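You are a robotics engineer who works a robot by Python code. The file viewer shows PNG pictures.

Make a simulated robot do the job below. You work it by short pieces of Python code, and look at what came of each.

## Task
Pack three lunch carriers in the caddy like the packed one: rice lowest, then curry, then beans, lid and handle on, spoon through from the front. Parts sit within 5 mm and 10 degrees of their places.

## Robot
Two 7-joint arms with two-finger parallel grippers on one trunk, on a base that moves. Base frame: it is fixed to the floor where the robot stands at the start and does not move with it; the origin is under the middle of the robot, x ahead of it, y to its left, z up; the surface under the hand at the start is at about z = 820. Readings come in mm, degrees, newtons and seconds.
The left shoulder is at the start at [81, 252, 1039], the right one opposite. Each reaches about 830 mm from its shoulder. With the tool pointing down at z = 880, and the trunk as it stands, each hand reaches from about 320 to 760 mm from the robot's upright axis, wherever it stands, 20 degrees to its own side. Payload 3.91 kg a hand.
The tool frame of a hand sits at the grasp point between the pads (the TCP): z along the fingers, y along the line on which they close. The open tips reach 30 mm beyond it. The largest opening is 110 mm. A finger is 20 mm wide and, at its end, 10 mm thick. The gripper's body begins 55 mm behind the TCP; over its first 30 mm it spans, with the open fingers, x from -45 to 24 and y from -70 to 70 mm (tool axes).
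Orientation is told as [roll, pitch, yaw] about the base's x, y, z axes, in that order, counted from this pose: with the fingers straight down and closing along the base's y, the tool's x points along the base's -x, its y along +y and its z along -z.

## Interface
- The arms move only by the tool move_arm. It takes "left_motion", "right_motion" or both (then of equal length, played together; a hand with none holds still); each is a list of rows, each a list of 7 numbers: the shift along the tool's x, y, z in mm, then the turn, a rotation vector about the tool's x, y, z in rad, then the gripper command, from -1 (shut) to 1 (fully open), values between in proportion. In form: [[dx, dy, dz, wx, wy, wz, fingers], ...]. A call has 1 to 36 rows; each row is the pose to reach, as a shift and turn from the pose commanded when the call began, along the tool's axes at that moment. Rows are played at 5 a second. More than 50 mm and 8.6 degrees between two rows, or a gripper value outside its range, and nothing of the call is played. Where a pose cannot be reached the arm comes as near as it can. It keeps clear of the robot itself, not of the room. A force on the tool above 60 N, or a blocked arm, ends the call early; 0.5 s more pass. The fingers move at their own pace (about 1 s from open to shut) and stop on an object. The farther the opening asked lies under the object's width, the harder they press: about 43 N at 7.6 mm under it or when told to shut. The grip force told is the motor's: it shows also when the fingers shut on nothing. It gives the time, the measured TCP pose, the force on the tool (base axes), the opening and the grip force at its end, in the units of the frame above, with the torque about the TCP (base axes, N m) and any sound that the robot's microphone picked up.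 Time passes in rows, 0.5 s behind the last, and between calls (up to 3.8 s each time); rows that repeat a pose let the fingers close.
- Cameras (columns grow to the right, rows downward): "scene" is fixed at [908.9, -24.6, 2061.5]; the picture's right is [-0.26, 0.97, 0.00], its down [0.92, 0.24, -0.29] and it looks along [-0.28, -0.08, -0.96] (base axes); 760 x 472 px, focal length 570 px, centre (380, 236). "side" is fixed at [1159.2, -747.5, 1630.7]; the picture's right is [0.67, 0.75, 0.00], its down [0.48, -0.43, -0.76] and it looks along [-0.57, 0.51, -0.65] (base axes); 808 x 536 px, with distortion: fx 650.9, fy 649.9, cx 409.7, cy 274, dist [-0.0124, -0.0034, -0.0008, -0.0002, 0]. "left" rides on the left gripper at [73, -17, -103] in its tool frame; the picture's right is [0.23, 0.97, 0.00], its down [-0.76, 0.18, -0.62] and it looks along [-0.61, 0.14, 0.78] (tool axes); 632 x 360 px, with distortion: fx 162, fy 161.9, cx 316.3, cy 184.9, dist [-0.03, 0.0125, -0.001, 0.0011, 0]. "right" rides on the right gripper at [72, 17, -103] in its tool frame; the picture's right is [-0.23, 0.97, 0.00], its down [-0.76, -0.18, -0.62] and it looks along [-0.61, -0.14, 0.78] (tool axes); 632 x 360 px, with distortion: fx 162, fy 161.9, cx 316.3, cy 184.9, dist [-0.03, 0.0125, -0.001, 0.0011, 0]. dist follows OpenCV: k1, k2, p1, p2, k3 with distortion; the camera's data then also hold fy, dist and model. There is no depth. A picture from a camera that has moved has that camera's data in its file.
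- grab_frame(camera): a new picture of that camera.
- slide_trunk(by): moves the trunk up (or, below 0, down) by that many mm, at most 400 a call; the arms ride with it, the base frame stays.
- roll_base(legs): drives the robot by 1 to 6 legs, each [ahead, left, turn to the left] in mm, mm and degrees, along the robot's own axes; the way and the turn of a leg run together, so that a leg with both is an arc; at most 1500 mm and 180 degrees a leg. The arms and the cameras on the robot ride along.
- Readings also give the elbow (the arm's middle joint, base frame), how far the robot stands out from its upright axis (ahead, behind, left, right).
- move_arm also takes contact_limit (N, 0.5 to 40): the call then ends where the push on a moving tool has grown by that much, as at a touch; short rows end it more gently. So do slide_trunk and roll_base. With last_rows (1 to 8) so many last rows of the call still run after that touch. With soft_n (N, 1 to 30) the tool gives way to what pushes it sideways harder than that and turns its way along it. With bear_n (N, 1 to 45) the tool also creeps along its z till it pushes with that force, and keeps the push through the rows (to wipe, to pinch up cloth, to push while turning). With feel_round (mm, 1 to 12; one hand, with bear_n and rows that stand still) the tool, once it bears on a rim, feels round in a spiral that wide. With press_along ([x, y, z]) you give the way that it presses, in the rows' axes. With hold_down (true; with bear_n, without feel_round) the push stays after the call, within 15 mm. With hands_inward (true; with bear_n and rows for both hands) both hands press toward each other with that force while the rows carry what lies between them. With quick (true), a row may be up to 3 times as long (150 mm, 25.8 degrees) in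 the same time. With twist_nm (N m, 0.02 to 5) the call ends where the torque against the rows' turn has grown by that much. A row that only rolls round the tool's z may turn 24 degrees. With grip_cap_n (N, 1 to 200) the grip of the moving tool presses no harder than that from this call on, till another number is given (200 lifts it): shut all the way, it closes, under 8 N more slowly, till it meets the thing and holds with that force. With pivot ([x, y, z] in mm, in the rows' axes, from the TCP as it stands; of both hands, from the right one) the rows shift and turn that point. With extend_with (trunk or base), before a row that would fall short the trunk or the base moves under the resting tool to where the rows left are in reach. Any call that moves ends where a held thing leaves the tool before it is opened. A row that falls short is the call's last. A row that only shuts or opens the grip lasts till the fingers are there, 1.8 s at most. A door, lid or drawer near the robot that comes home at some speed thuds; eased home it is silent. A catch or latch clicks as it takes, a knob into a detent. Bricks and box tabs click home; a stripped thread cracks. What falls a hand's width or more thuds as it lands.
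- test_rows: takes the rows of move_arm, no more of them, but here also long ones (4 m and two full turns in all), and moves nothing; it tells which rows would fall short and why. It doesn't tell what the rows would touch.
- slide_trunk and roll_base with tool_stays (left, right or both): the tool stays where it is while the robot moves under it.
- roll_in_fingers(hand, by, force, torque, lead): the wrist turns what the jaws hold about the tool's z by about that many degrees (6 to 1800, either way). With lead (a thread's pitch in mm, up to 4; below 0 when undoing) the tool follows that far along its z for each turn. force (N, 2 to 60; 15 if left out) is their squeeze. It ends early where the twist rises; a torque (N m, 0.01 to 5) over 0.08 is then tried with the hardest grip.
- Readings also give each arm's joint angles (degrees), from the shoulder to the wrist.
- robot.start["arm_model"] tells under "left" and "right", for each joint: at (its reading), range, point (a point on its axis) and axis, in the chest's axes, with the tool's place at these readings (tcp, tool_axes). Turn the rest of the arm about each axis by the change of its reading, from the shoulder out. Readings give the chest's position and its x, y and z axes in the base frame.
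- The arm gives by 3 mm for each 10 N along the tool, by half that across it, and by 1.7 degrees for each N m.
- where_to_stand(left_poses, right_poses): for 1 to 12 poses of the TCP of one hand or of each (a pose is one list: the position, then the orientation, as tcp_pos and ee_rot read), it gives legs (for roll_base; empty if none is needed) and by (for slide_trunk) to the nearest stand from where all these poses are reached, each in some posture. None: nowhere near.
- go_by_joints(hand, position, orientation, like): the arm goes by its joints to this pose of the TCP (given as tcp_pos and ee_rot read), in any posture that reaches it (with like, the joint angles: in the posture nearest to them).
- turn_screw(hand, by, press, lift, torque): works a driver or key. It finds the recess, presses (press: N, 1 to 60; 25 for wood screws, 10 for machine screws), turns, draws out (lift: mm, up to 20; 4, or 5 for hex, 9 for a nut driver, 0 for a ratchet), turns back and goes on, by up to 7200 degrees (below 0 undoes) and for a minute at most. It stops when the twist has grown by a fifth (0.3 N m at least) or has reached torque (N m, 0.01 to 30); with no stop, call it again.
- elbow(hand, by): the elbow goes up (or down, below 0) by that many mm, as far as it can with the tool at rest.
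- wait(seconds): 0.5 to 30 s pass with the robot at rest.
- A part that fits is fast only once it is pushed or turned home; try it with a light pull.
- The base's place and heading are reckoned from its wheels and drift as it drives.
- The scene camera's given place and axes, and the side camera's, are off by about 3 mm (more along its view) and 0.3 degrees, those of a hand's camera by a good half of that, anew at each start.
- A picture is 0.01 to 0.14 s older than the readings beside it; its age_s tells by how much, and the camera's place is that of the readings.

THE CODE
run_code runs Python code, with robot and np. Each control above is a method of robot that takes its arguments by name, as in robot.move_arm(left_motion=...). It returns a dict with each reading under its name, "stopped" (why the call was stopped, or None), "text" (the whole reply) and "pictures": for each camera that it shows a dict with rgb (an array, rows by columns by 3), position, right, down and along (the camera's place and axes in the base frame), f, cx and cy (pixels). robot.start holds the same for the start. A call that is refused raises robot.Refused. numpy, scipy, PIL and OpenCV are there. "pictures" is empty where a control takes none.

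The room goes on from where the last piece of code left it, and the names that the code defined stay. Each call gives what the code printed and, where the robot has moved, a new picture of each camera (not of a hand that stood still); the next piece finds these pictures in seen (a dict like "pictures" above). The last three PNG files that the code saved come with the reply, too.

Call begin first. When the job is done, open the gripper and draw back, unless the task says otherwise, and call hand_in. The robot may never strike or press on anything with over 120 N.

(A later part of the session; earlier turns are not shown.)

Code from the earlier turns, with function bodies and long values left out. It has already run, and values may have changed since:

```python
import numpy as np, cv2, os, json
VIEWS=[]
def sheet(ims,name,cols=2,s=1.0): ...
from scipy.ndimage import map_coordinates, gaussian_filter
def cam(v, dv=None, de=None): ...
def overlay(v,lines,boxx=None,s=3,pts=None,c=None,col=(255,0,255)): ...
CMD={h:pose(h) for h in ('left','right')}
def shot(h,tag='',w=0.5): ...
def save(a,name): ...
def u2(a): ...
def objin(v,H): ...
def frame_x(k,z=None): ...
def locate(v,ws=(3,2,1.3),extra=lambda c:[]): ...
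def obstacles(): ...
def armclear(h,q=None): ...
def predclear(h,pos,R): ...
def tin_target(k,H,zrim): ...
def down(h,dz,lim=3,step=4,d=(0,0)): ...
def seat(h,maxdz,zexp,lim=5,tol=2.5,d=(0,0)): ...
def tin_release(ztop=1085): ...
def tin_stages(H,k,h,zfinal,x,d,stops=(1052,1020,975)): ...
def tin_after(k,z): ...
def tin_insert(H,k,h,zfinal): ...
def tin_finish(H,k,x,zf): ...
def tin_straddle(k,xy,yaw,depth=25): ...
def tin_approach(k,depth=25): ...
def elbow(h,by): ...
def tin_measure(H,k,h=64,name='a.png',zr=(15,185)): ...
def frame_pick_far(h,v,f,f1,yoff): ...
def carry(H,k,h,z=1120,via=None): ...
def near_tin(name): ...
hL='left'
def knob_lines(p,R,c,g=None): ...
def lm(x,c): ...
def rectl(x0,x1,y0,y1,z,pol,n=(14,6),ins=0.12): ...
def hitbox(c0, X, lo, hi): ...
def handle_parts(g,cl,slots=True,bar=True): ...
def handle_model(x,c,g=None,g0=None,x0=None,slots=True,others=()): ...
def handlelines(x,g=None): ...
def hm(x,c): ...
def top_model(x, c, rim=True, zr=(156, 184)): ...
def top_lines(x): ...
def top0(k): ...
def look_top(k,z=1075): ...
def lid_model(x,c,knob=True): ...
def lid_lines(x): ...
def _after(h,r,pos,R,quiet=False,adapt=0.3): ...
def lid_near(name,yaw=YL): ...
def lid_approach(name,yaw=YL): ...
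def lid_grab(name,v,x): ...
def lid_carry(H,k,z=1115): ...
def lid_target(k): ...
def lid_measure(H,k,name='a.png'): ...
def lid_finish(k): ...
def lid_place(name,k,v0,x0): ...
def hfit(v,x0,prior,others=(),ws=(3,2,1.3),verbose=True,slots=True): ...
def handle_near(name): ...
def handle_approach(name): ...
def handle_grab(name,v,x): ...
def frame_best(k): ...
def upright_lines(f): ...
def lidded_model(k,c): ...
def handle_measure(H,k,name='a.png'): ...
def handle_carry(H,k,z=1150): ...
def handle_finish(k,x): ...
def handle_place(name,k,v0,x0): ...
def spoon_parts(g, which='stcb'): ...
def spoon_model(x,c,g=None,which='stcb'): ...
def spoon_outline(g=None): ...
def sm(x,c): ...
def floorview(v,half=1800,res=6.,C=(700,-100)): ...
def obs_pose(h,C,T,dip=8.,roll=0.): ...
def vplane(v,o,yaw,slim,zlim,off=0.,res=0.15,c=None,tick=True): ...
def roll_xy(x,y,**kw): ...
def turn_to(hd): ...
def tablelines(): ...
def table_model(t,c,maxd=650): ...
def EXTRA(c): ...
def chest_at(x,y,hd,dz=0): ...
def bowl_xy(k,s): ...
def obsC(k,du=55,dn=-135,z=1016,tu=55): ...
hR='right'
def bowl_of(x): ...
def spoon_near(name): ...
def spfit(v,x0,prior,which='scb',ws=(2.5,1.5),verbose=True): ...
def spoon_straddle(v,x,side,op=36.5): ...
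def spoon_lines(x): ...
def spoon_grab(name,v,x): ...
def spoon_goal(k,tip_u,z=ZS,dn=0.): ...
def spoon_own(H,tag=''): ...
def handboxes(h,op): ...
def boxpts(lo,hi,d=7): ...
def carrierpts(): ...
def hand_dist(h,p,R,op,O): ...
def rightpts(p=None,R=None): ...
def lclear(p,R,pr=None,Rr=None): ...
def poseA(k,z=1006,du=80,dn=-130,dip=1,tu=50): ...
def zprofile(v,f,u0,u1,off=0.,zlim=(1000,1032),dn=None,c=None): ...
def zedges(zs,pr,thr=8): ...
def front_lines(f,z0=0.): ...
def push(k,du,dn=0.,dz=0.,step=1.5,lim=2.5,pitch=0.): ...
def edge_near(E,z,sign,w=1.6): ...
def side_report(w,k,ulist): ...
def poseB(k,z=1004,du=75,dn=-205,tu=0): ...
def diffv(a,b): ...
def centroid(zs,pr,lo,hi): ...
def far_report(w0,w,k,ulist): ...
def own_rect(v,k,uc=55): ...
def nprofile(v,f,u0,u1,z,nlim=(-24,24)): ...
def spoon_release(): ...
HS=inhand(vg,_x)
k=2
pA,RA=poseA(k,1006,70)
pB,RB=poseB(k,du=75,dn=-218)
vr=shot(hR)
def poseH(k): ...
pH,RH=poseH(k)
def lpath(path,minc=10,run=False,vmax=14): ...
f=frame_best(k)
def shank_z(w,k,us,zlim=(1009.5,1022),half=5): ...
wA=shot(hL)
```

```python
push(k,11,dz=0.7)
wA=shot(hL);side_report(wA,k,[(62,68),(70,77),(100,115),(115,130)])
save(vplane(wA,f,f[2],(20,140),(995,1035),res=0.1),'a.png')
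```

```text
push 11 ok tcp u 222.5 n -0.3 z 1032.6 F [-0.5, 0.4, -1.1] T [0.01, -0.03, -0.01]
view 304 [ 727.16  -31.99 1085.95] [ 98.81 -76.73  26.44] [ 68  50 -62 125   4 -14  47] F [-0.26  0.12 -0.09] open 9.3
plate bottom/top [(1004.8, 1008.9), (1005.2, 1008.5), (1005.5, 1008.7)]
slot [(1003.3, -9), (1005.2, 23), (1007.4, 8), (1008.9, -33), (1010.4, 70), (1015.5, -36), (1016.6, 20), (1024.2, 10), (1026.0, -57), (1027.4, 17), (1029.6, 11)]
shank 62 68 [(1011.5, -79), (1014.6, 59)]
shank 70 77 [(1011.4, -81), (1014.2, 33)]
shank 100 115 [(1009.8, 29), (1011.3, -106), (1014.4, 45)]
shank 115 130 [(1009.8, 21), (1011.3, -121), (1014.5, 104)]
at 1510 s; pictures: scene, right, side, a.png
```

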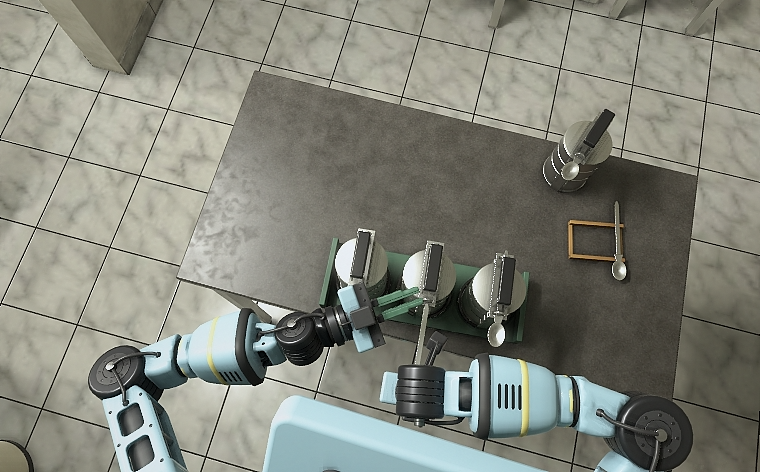

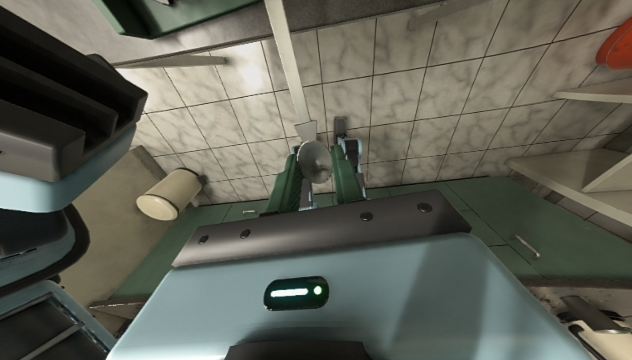

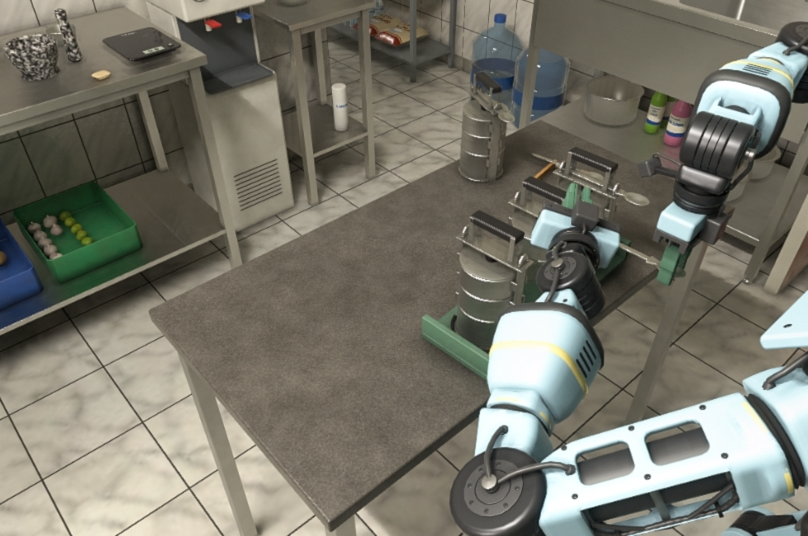

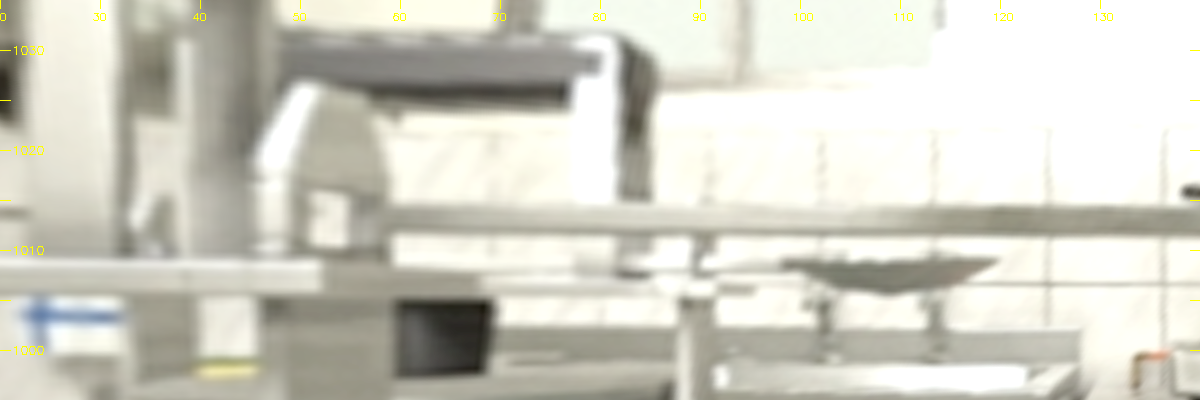

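```python
ims=[]
ok=push(k,7,step=1.0)
w1=shot(hL);side_report(w1,k,[(62,68),(100,115)]);ims.append(vplane(w1,f,f[2],(20,100),(998,1030),res=0.08))
if ok:
    ok=push(k,7,step=1.0)
    w2=shot(hL);side_report(w2,k,[(62,68),(100,115)]);ims.append(vplane(w2,f,f[2],(20,100),(998,1030),res=0.08))
    ims.append(vplane(diffv(wA,w2),f,f[2],(20,100),(998,1030),res=0.08))
sheet(ims,'a.png',1);print(lclear(*CMD[hL]))
```

```text
push 7 ok tcp u 215.0 n -1.6 z 1032.4 F [-0.4, 0.2, -0.5] T [-0.01, -0.02, -0.01]
view 305 [ 727.15  -32.03 1085.96] [ 98.81 -76.73  26.43] [ 68  50 -62 125   4 -14  47] F [ 0.12  0.43 -0.15] open 9.3
plate bottom/top [(1007.9, 1008.9), (1005.2, 1008.5), (1005.4, 1008.7)]
slot [(1003.3, -10), (1005.2, 23), (1008.9, -32), (1010.4, 56), (1012.3, -61), (1015.1, 14), (1016.5, 23), (1018.7, 13), (1021.1, -8), (1026.0, -52), (1027.3, 19), (1029.6, 12)]
shank 62 68 [(1012.2, -98), (1015.4, 44)]
shank 100 115 [(1009.8, 29), (1012.1, -114), (1013.1, 55), (1015.1, 52)]
push 7 ok tcp u 210.2 n -2.1 z 1032.1 F [0.3, 0.5, -0.7] T [-0.01, 0.01, 0.0]
view 306 [ 727.11  -32.03 1085.92] [ 98.82 -76.73  26.43] [ 68  50 -62 125   4 -14  47] F [-0.16 -0.35 -0.08] open 9.3
plate bottom/top [(1007.9, 1008.9), (1005.1, 1008.5), (1005.4, 1008.6)]
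slot [(1003.3, -10), (1005.2, 23), (1008.8, -53), (1010.1, 47), (1011.1, -27), (1012.2, 28), (1013.8, 22), (1015.0, -33), (1016.4, 21), (1023.7, 10), (1025.9, -62), (1027.3, 19), (1029.6, 14)]
shank 62 68 [(1011.1, -84), (1014.1, 46)]
shank 100 115 [(1009.8, 33), (1011.0, -110), (1011.9, 59), (1014.0, 37)]
(18, 11)
at 1515 s; pictures: scene, right, side, a.png
```

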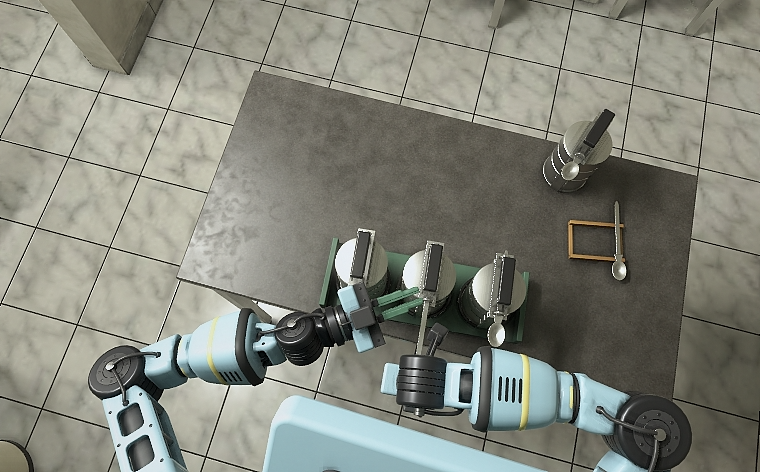

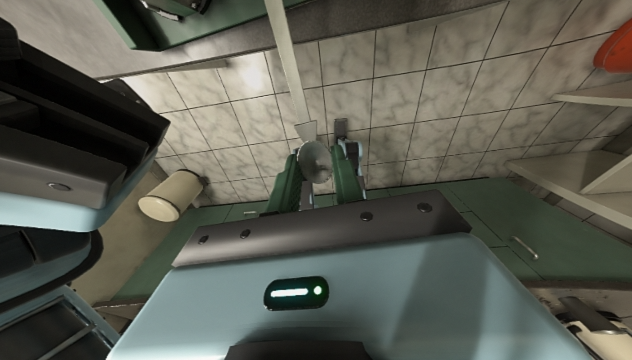

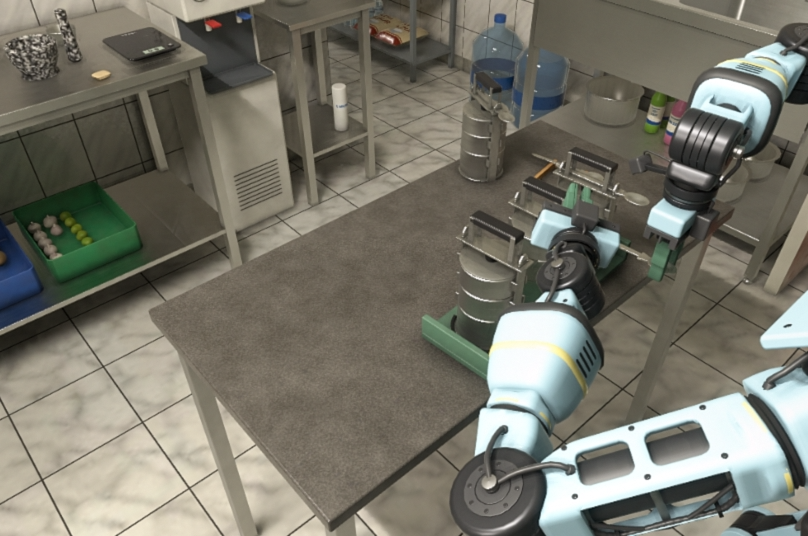

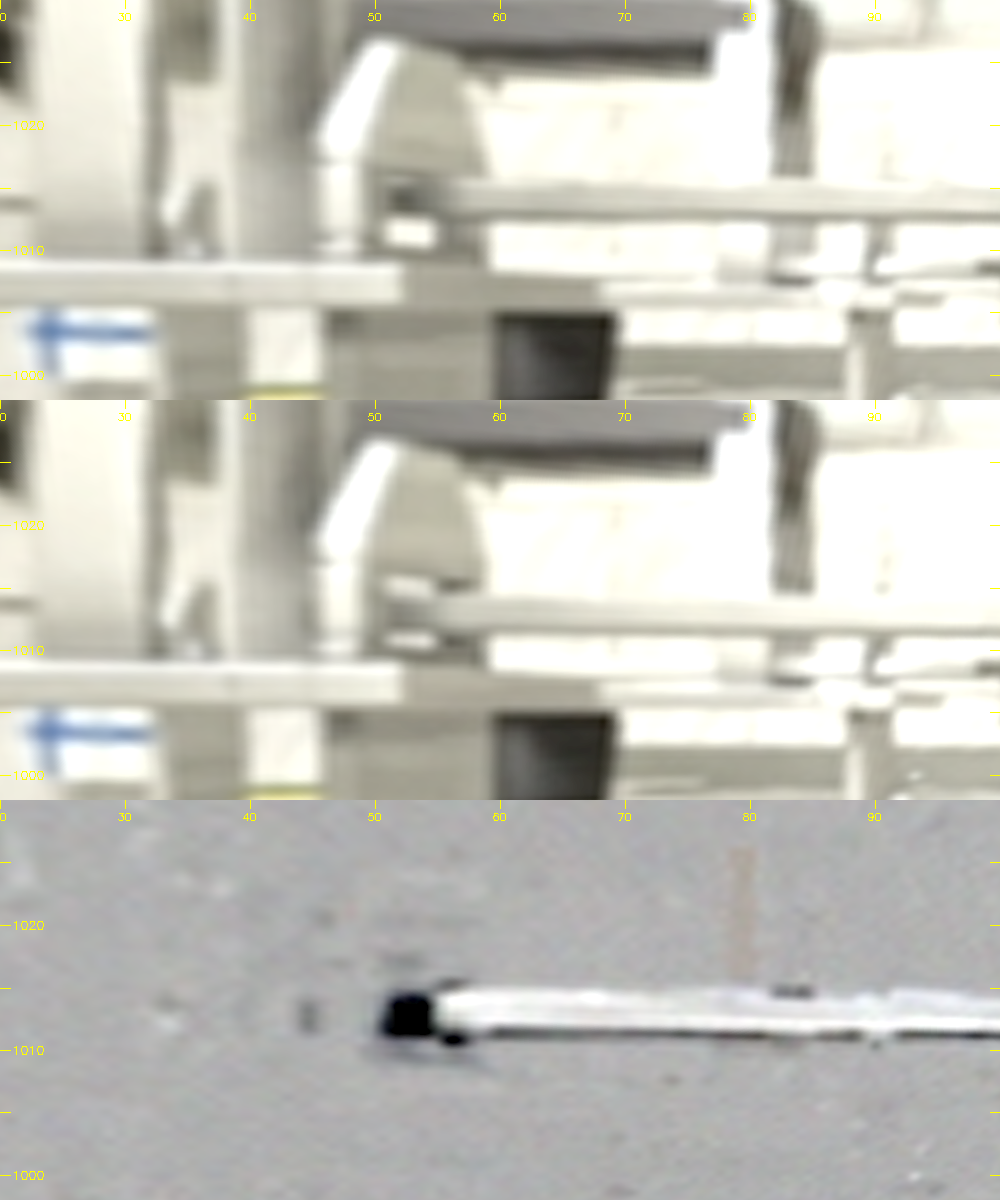

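```python
lpath([(pA+[6,-25,2],RA),(pB+[5,0,3],RB),(pB,RB)],run=True)
wB0=shot(hL);far_report(wB0,wB0,k,[])
ok=push(k,20,dz=0.2) and push(k,20)
wB=shot(hL);far_report(wB0,wB,k,[(10,25),(25,32)]);side_report(wB,k,[(65,75),(100,115)])
vr=shot(hR)
sheet([vplane(wB,f,f[2],(-80,130),(995,1035),res=0.16),vplane(diffv(wB0,wB),f,f[2],(-80,130),(995,1035),res=0.16)],'a.png',1);print(lclear(*CMD[hL]))
sheet(own_rect(vr,k,uc=75),'b.png',2)
```

```text
clear [[19, 13], [25, 30], [21, 76]]
view 307 [ 737.62 -121.49 1084.06] [ 96.1  -77.03  29.91] [ 60  65 -54 127   6  -2  49] F [0.   0.34 0.05] open 9.3
plate middle 1006.91 -> slot middle 1013.16 shank []
push 20 ok tcp u 189.1 n -2.3 z 1033.7 F [0.3, -0.1, -0.6] T [-0.03, -0.02, -0.03]
push 20 ok tcp u 170.0 n -1.1 z 1032.3 F [-0.1, 0.2, 0.2] T [0.01, -0.01, -0.01]
view 308 [ 736.96 -121.4  1084.19] [ 96.04 -77.03  29.96] [ 60  65 -54 127   6  -2  49] F [ 0.   -0.39 -0.24] open 9.3
plate middle 1006.99 -> slot middle 1013.24 shank [(17.5, 1013.82, 39), (28.5, 1014.94, 14)]
plate bottom/top [(1006.9, 1008.9), (1005.3, nan), (nan, nan)]
slot [(1003.6, -9), (1005.8, 52), (1009.4, -61), (1012.6, 71), (1015.3, -82), (1017.2, 20), (1025.9, 33), (1029.2, -81)]
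shank 65 75 [(1011.1, -22), (1013.2, 61), (1015.7, -27)]
shank 100 115 [(1009.9, 75), (1011.5, -45), (1013.1, 44)]
view 309 [ 817.67   17.47 1032.74] [0.05 0.58 5.17] [117  12 -92 105 -84  88  86] F [ 0.    0.13 -0.56] open 28.5
(21, 69)
at 1527 s; pictures: scene, right, left, side, a.png, b.png
```

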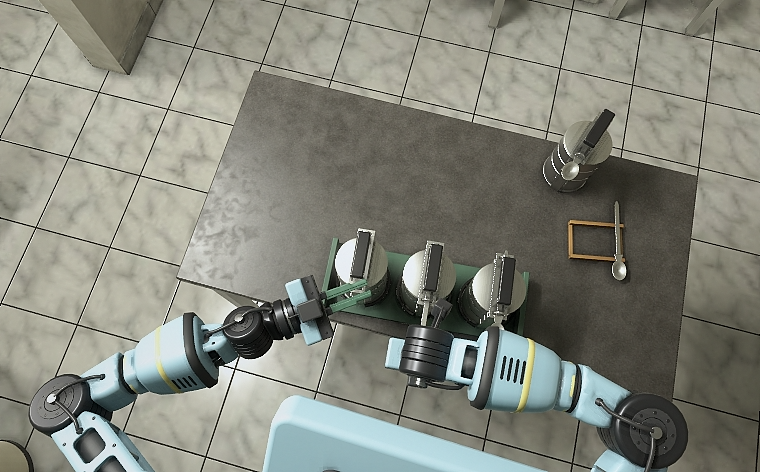

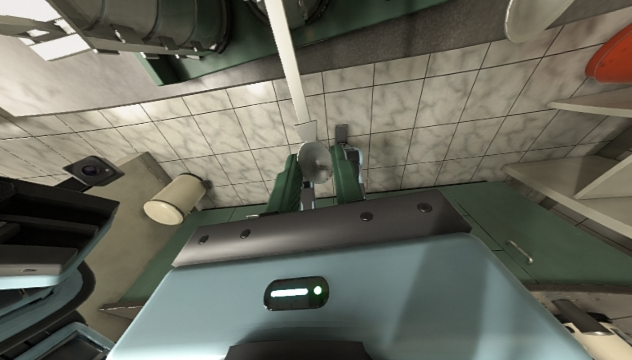

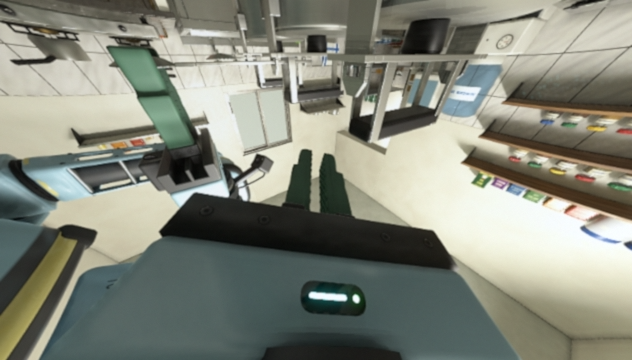

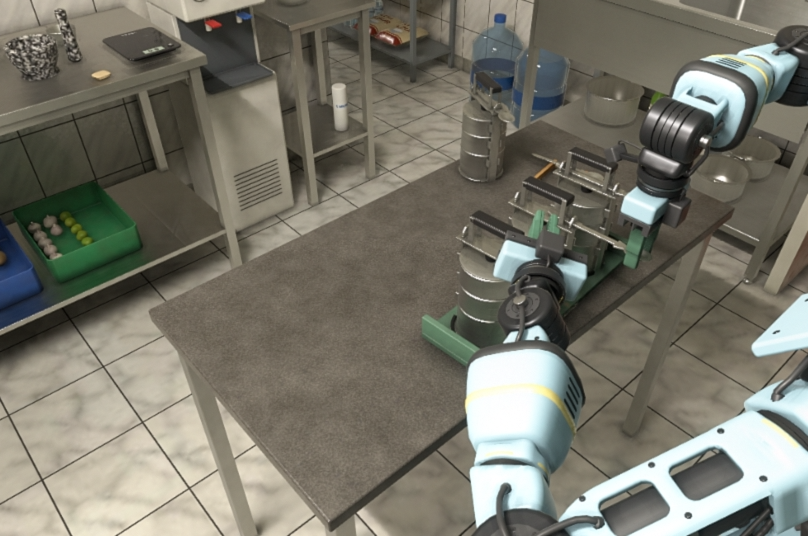

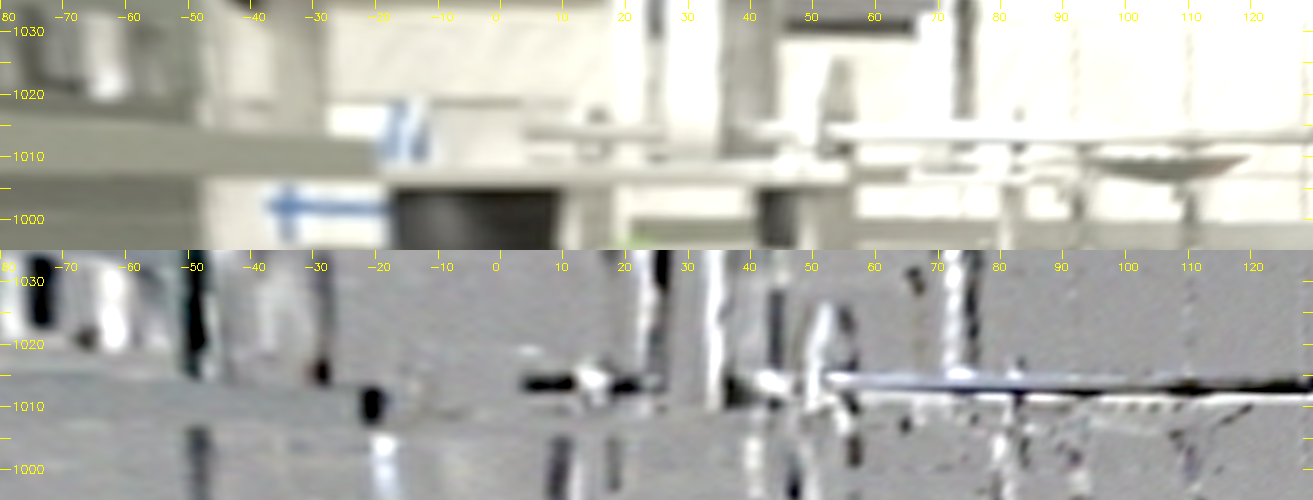

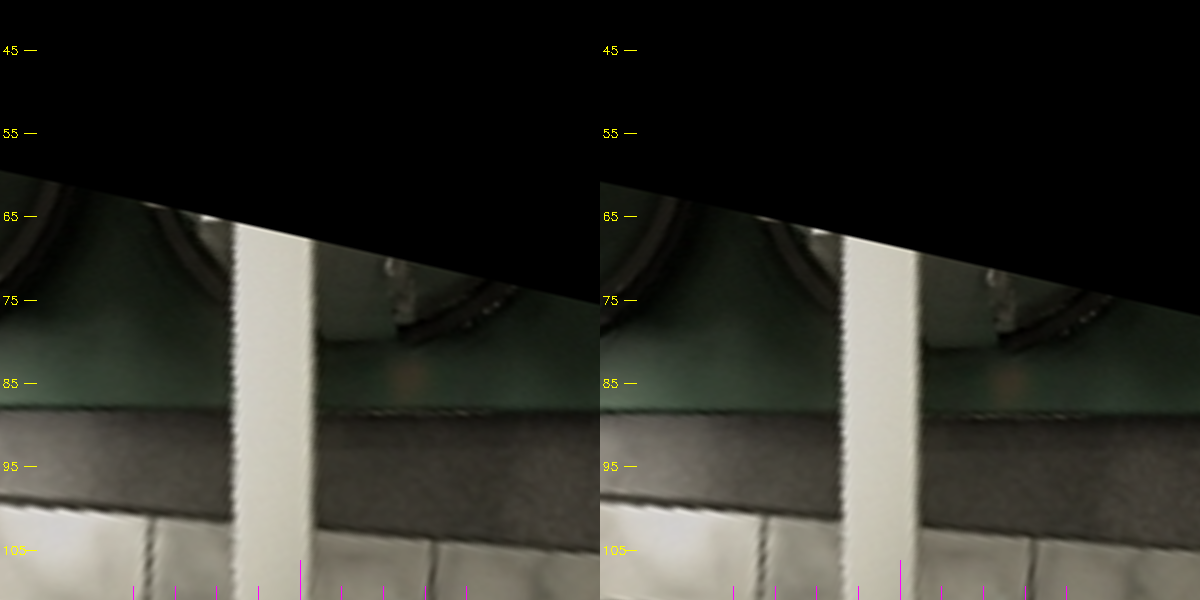

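```python
ok=push(k,24,dz=-0.3)
wB=shot(hL);far_report(wB0,wB,k,[(-10,0),(3,10),(19,23)]);side_report(wB,k,[(65,75),(100,115)])
vr=shot(hR)
sheet([vplane(wB,f,f[2],(-80,130),(995,1035),res=0.16),vplane(diffv(wB0,wB),f,f[2],(-80,130),(995,1035),res=0.16)],'a.png',1);print(lclear(*CMD[hL]))
sheet(own_rect(vr,k,uc=70),'b.png',2)
```

```text
push 24 ok tcp u 145.3 n 0.2 z 1032.3 F [-0.4, 0.1, -0.4] T [0.0, 0.01, 0.02]
view 310 [ 737.01 -121.16 1084.26] [ 96.04 -77.03  29.95] [ 59  65 -54 127   6  -2  49] F [0.52 0.34 0.24] open 9.3
plate middle 1007.09 -> slot middle 1013.34 shank [(-5.0, 1012.56, 50), (6.5, 1012.78, 52), (21.0, 1012.54, 42)]
plate bottom/top [(1007.0, 1010.9), (1005.4, nan), (nan, nan)]
slot [(1003.4, -9), (1005.9, 57), (1009.5, -68), (1012.3, 79), (1014.6, -89), (1016.5, 35), (1025.9, 33), (1029.3, -83)]
shank 65 75 [(1010.8, -29), (1012.4, 75), (1014.9, -28)]
shank 100 115 [(1009.9, 77), (1011.4, -55), (1012.6, 53), (1014.1, 17)]
view 311 [ 794.19   16.46 1032.7 ] [0.02 0.59 5.15] [117  12 -92 100 -84  88  82] F [ 0.28  0.11 -0.19] open 28.5
(21, 48)
at 1532 s; pictures: scene, right, side, a.png, b.png
```

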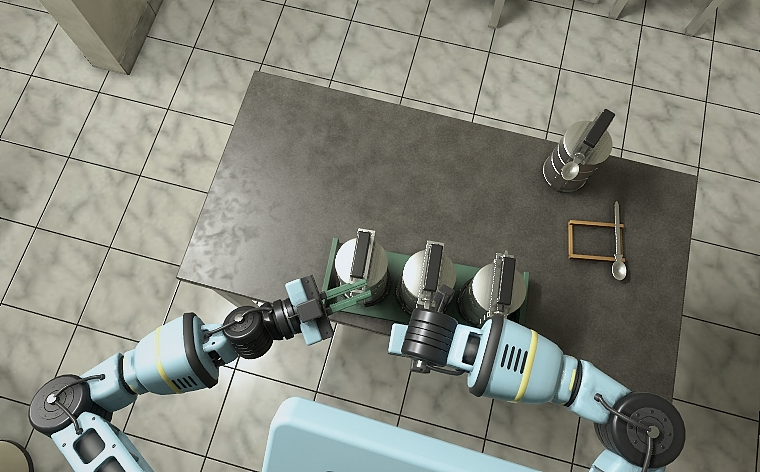

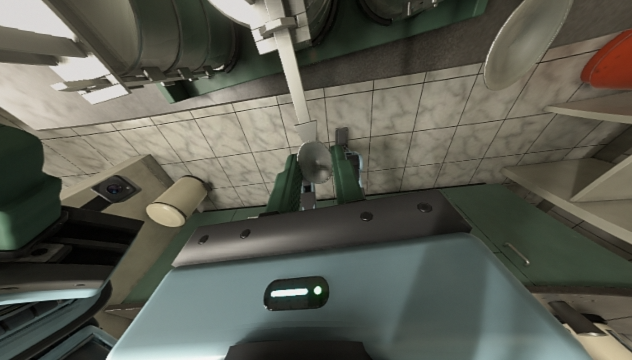

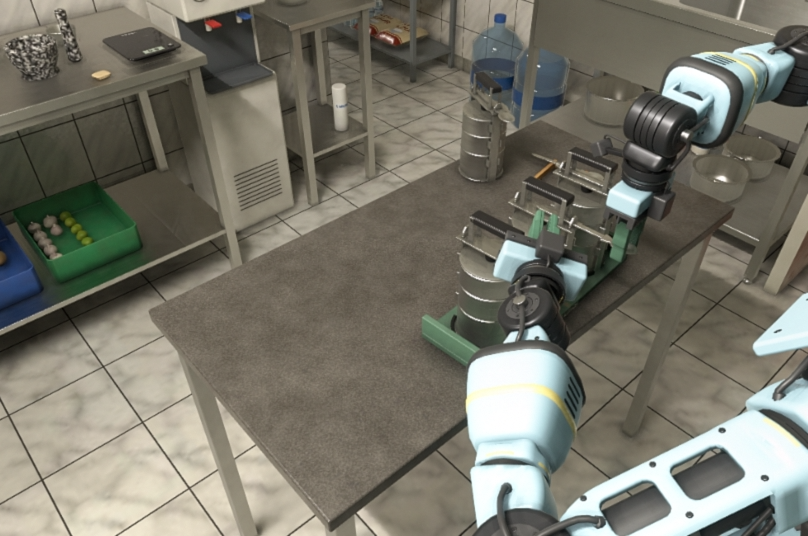

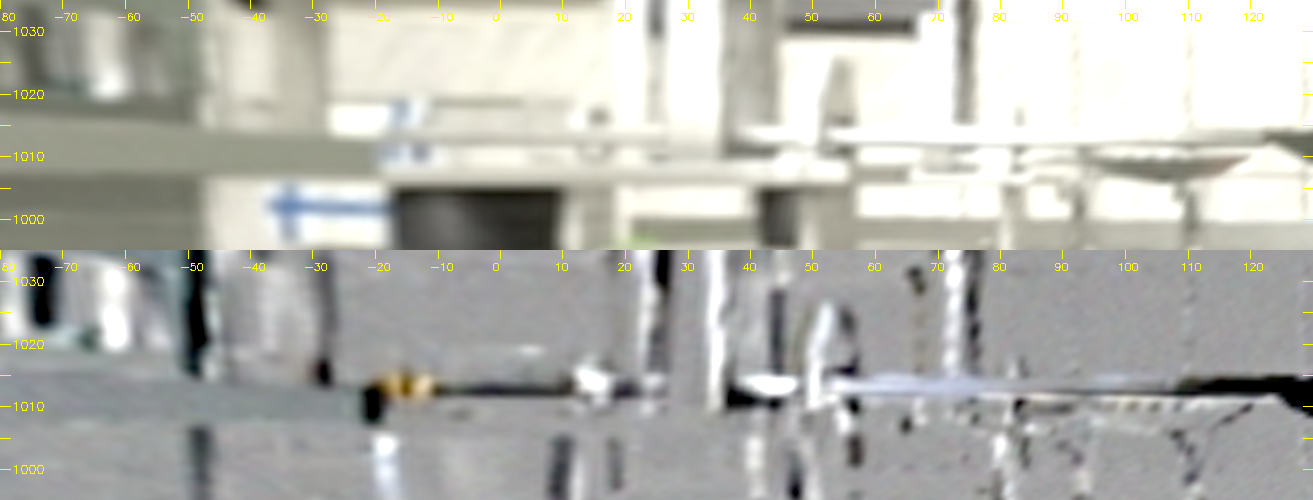

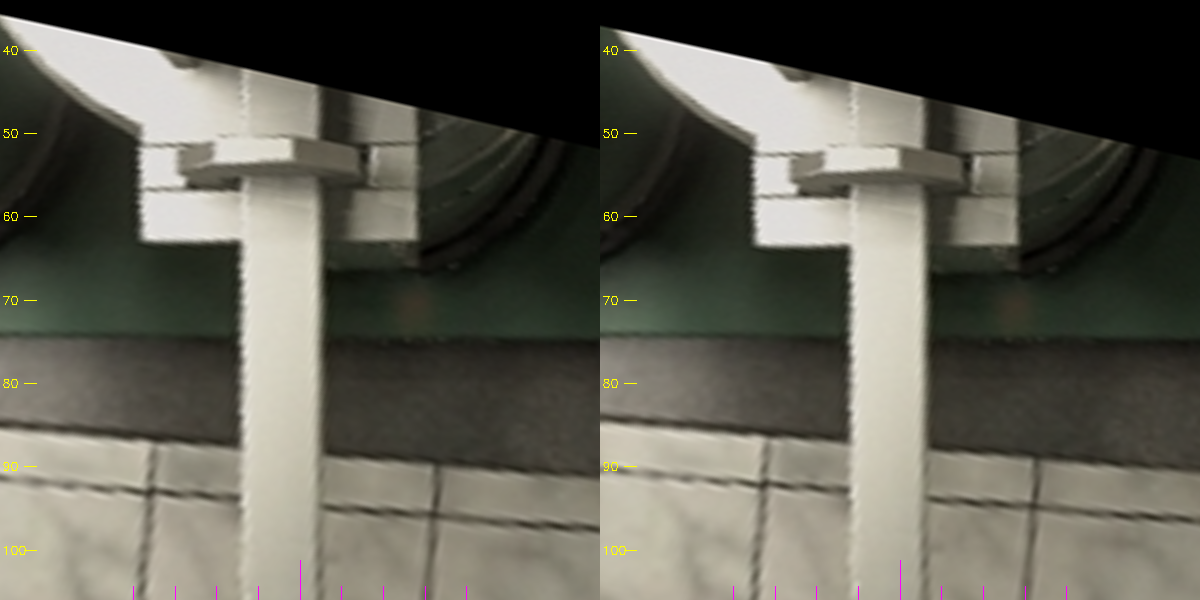

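```python
ok=push(k,26,dn=-1.1,dz=0.5)
wB=shot(hL);far_report(wB0,wB,k,[(-18,-12),(-10,0),(3,10),(19,23)])
vr=shot(hR)
sheet([vplane(wB,f,f[2],(-80,130),(995,1035),res=0.16),vplane(diffv(wB0,wB),f,f[2],(-80,130),(995,1035),res=0.16)],'a.png',1);print(lclear(*CMD[hL]))
sheet(own_rect(vr,k,uc=50),'b.png',2)
```

```text
push 26 ok tcp u 119.0 n -2.5 z 1033.8 F [0.3, 0.3, 0.0] T [0.01, 0.03, 0.03]
view 312 [ 737.01 -121.16 1084.26] [ 96.04 -77.03  29.96] [ 59  65 -54 127   6  -2  49] F [0.42 0.41 0.23] open 9.3
plate middle 1007.09 -> slot middle 1013.34 shank [(-15.0, 1012.8, 23), (-5.0, 1013.26, 34), (6.5, 1013.53, 32), (21.0, 1012.82, 26)]
view 313 [ 767.7    12.58 1033.46] [0.02 0.57 5.15] [116  10 -92  93 -84  88  77] F [ 0.03  0.39 -0.25] open 28.5
(21, 30)
at 1537 s; pictures: scene, right, side, a.png, b.png
```

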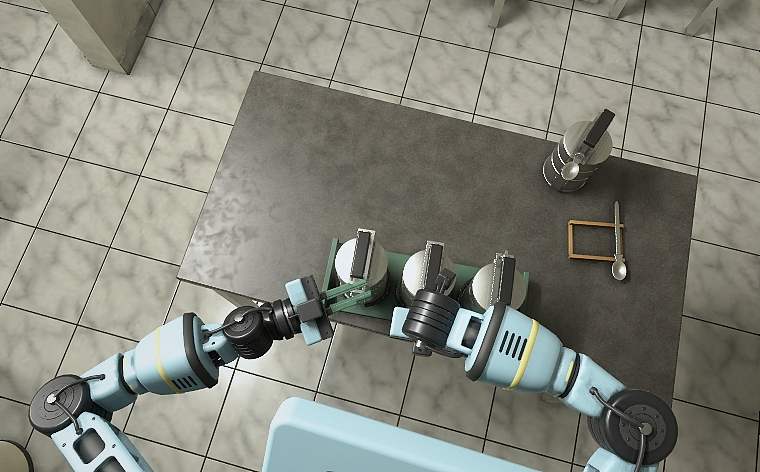

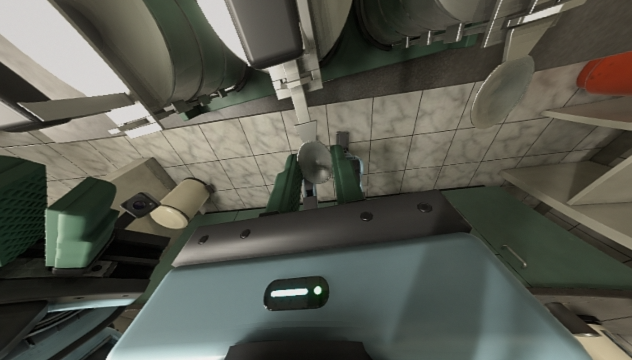

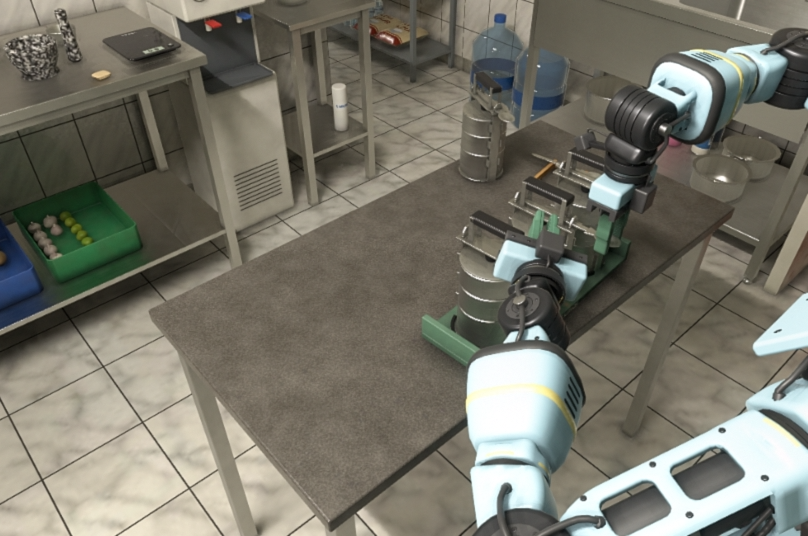

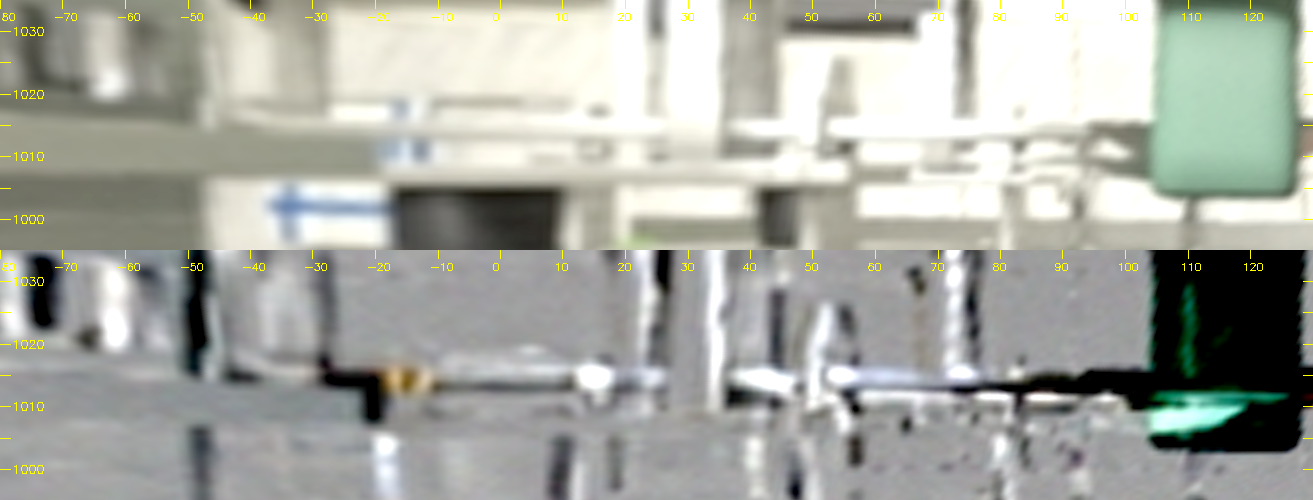

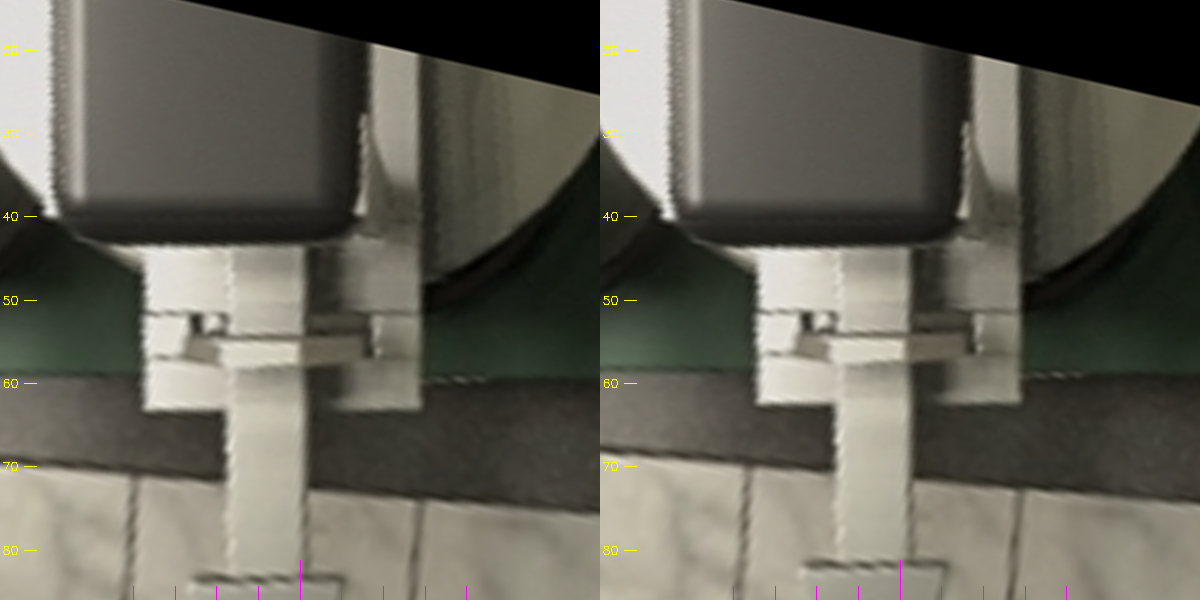

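```python
def blue(w): 
    d=dict(w);a=w['rgb'].astype(float);d['rgb']=np.repeat((a[...,2]-a[...,0])[...,None],3,2);return d
for i_ in (307,308,310,312):
    zs,pb=zprofile(blue(VIEWS[i_]),f,-18,-12,zlim=(1006,1022));print(i_,np.round(pb[::5]).astype(int))
zs,p0_=zprofile(blue(VIEWS[308]),f,-18,-12,zlim=(1006,1022))
for i_ in (310,312):
    zs,pb=zprofile(blue(VIEWS[i_]),f,-18,-12,zlim=(1006,1022));d_=np.clip((p0_-pb),0,None);d_[d_<0.25*d_.max()]=0;print(i_,(d_*zs).sum()/d_.sum())
sheet([vplane(VIEWS[i_],f,f[2],(-60,70),(1000,1025),res=0.1) for i_ in (308,310,312)],'a.png',1)
```

```text
307 [-14 -14 -12  -9  -4   2   8  13  18  23  26  28  29  28  27  26  24  23  21  20  18  16  14  10   6   1  -5 -10 -13 -15 -17 -18]
308 [-15 -15 -14 -11  -7  -1   6  13  19  24  28  30  30  29  27  25  23  22  20  19  18  16  14  10   6   1  -4  -8 -12 -15 -17 -19]
310 [-14 -14 -14 -11  -7  -2   4  10  13  14  12   7   2  -3  -6  -7  -6  -2   3   7  11  12  12  10   7   2  -3  -8 -13 -15 -17 -18]
312 [-16 -16 -15 -13  -8  -2   5  12  18  21  22  20  15   8   2  -4  -8  -9  -8  -5  -1   2   4   5   3   0  -4  -8 -12 -15 -17 -18]
310 1013.0621270589149
312 1014.219627632909
at 1537 s; pictures: a.png
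```

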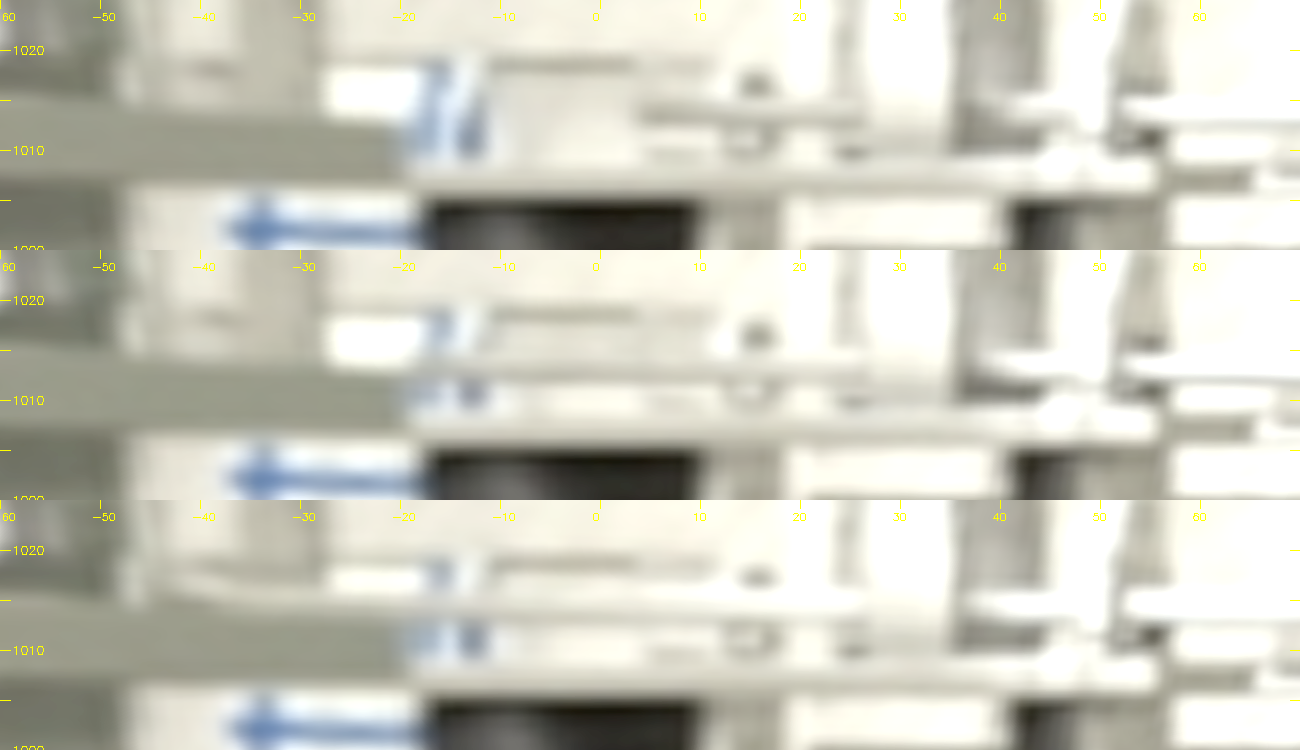

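```python
def bluez(w):
    zs,pb=zprofile(blue(w),f,-18,-12,zlim=(1006,1022));d_=np.clip((p0_-pb),0,None);d_[d_<0.25*d_.max()]=0;return round((d_*zs).sum()/d_.sum(),2)
ok=push(k,3,dn=0.4,dz=-0.8,step=1)
wB=shot(hL);print(bluez(wB));far_report(wB0,wB,k,[])
vr=shot(hR)
sheet(own_rect(vr,k,uc=50),'b.png',2)
```

```text
push 3 ok tcp u 115.5 n -2.5 z 1032.1 F [0.1, 0.2, -1.1] T [0.02, -0.01, -0.01]
view 314 [ 737.01 -121.16 1084.26] [ 96.04 -77.03  29.96] [ 59  65 -54 127   6  -2  49] F [-0.33  0.26 -0.41] open 9.3
1012.62
plate middle 1007.18 -> slot middle 1013.43 shank []
view 315 [ 764.84   12.62 1032.16] [0.03 0.58 5.11] [116  10 -93  93 -85  88  77] F [ 0.1  -0.07 -0.24] open 28.5
at 1539 s; pictures: scene, side, b.png
```

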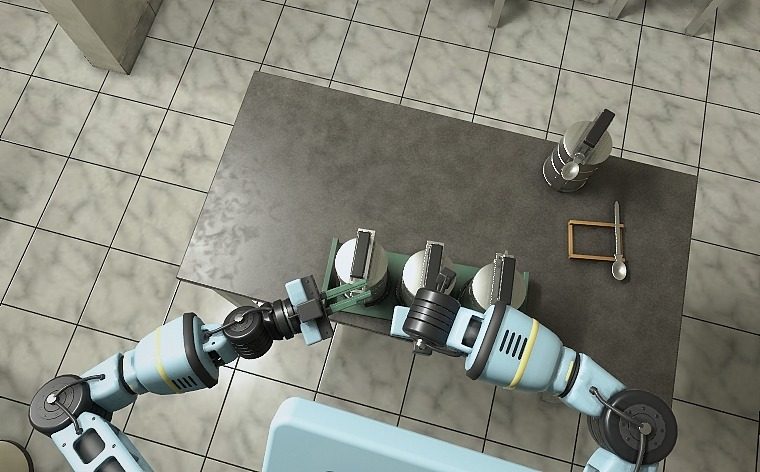

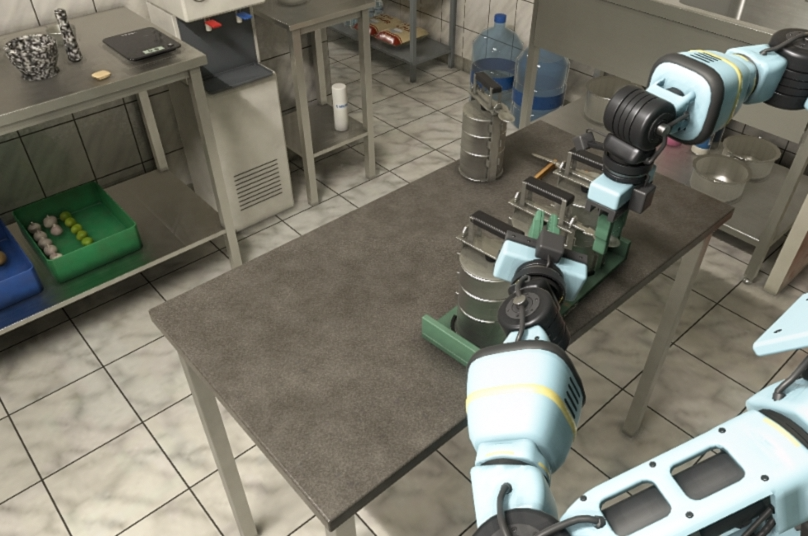

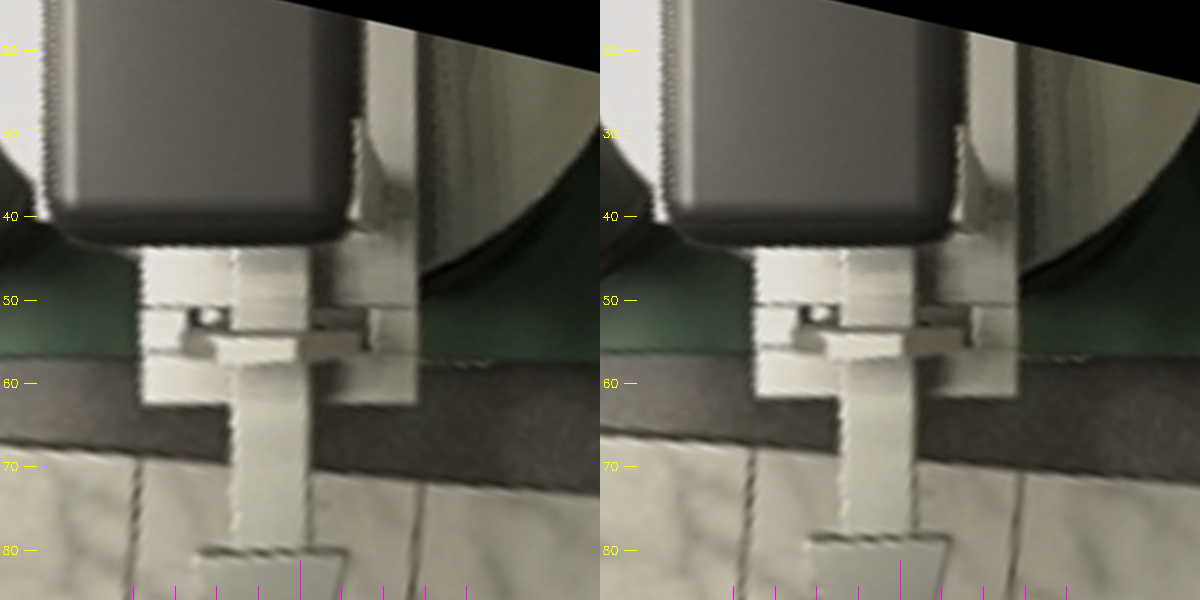

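```python
ok=push(k,1.5,dz=0.5,step=0.75);wB=shot(hL);print(bluez(wB));wB1=wB
if ok: ok=push(k,6,step=0.8)
wB=shot(hL);print(bluez(wB))
vr=shot(hR)
sheet([vplane(wB,f,f[2],(-80,130),(995,1065),res=0.16),vplane(diffv(wB1,wB),f,f[2],(-80,130),(995,1065),res=0.16)],'a.png',1);print(lclear(*CMD[hL]))
sheet(own_rect(vr,k,uc=50),'b.png',2)
```

```text
push 1.5 ok tcp u 115.6 n -0.8 z 1032.8 F [-0.2, -0.6, -0.4] T [-0.03, 0.0, -0.03]
view 316 [ 737.01 -121.16 1084.26] [ 96.04 -77.03  29.96] [ 59  65 -54 127   6  -2  49] F [-0.13 -0.06 -0.06] open 9.3
1013.4
push 6 ok tcp u 107.3 n -1.1 z 1033.4 F [0.0, 0.2, 0.7] T [0.0, -0.01, -0.01]
view 317 [ 737.01 -121.16 1084.26] [ 96.04 -77.03  29.96] [ 59  65 -54 127   6  -2  49] F [ 0.09 -0.12 -0.06] open 9.3
1013.34
view 318 [ 756.58   12.53 1033.24] [0.02 0.61 5.13] [116  10 -92  91 -85  88  75] F [ 0.03  0.08 -0.21] open 28.5
(21, 27)
at 1543 s; pictures: scene, right, side, a.png, b.png
```

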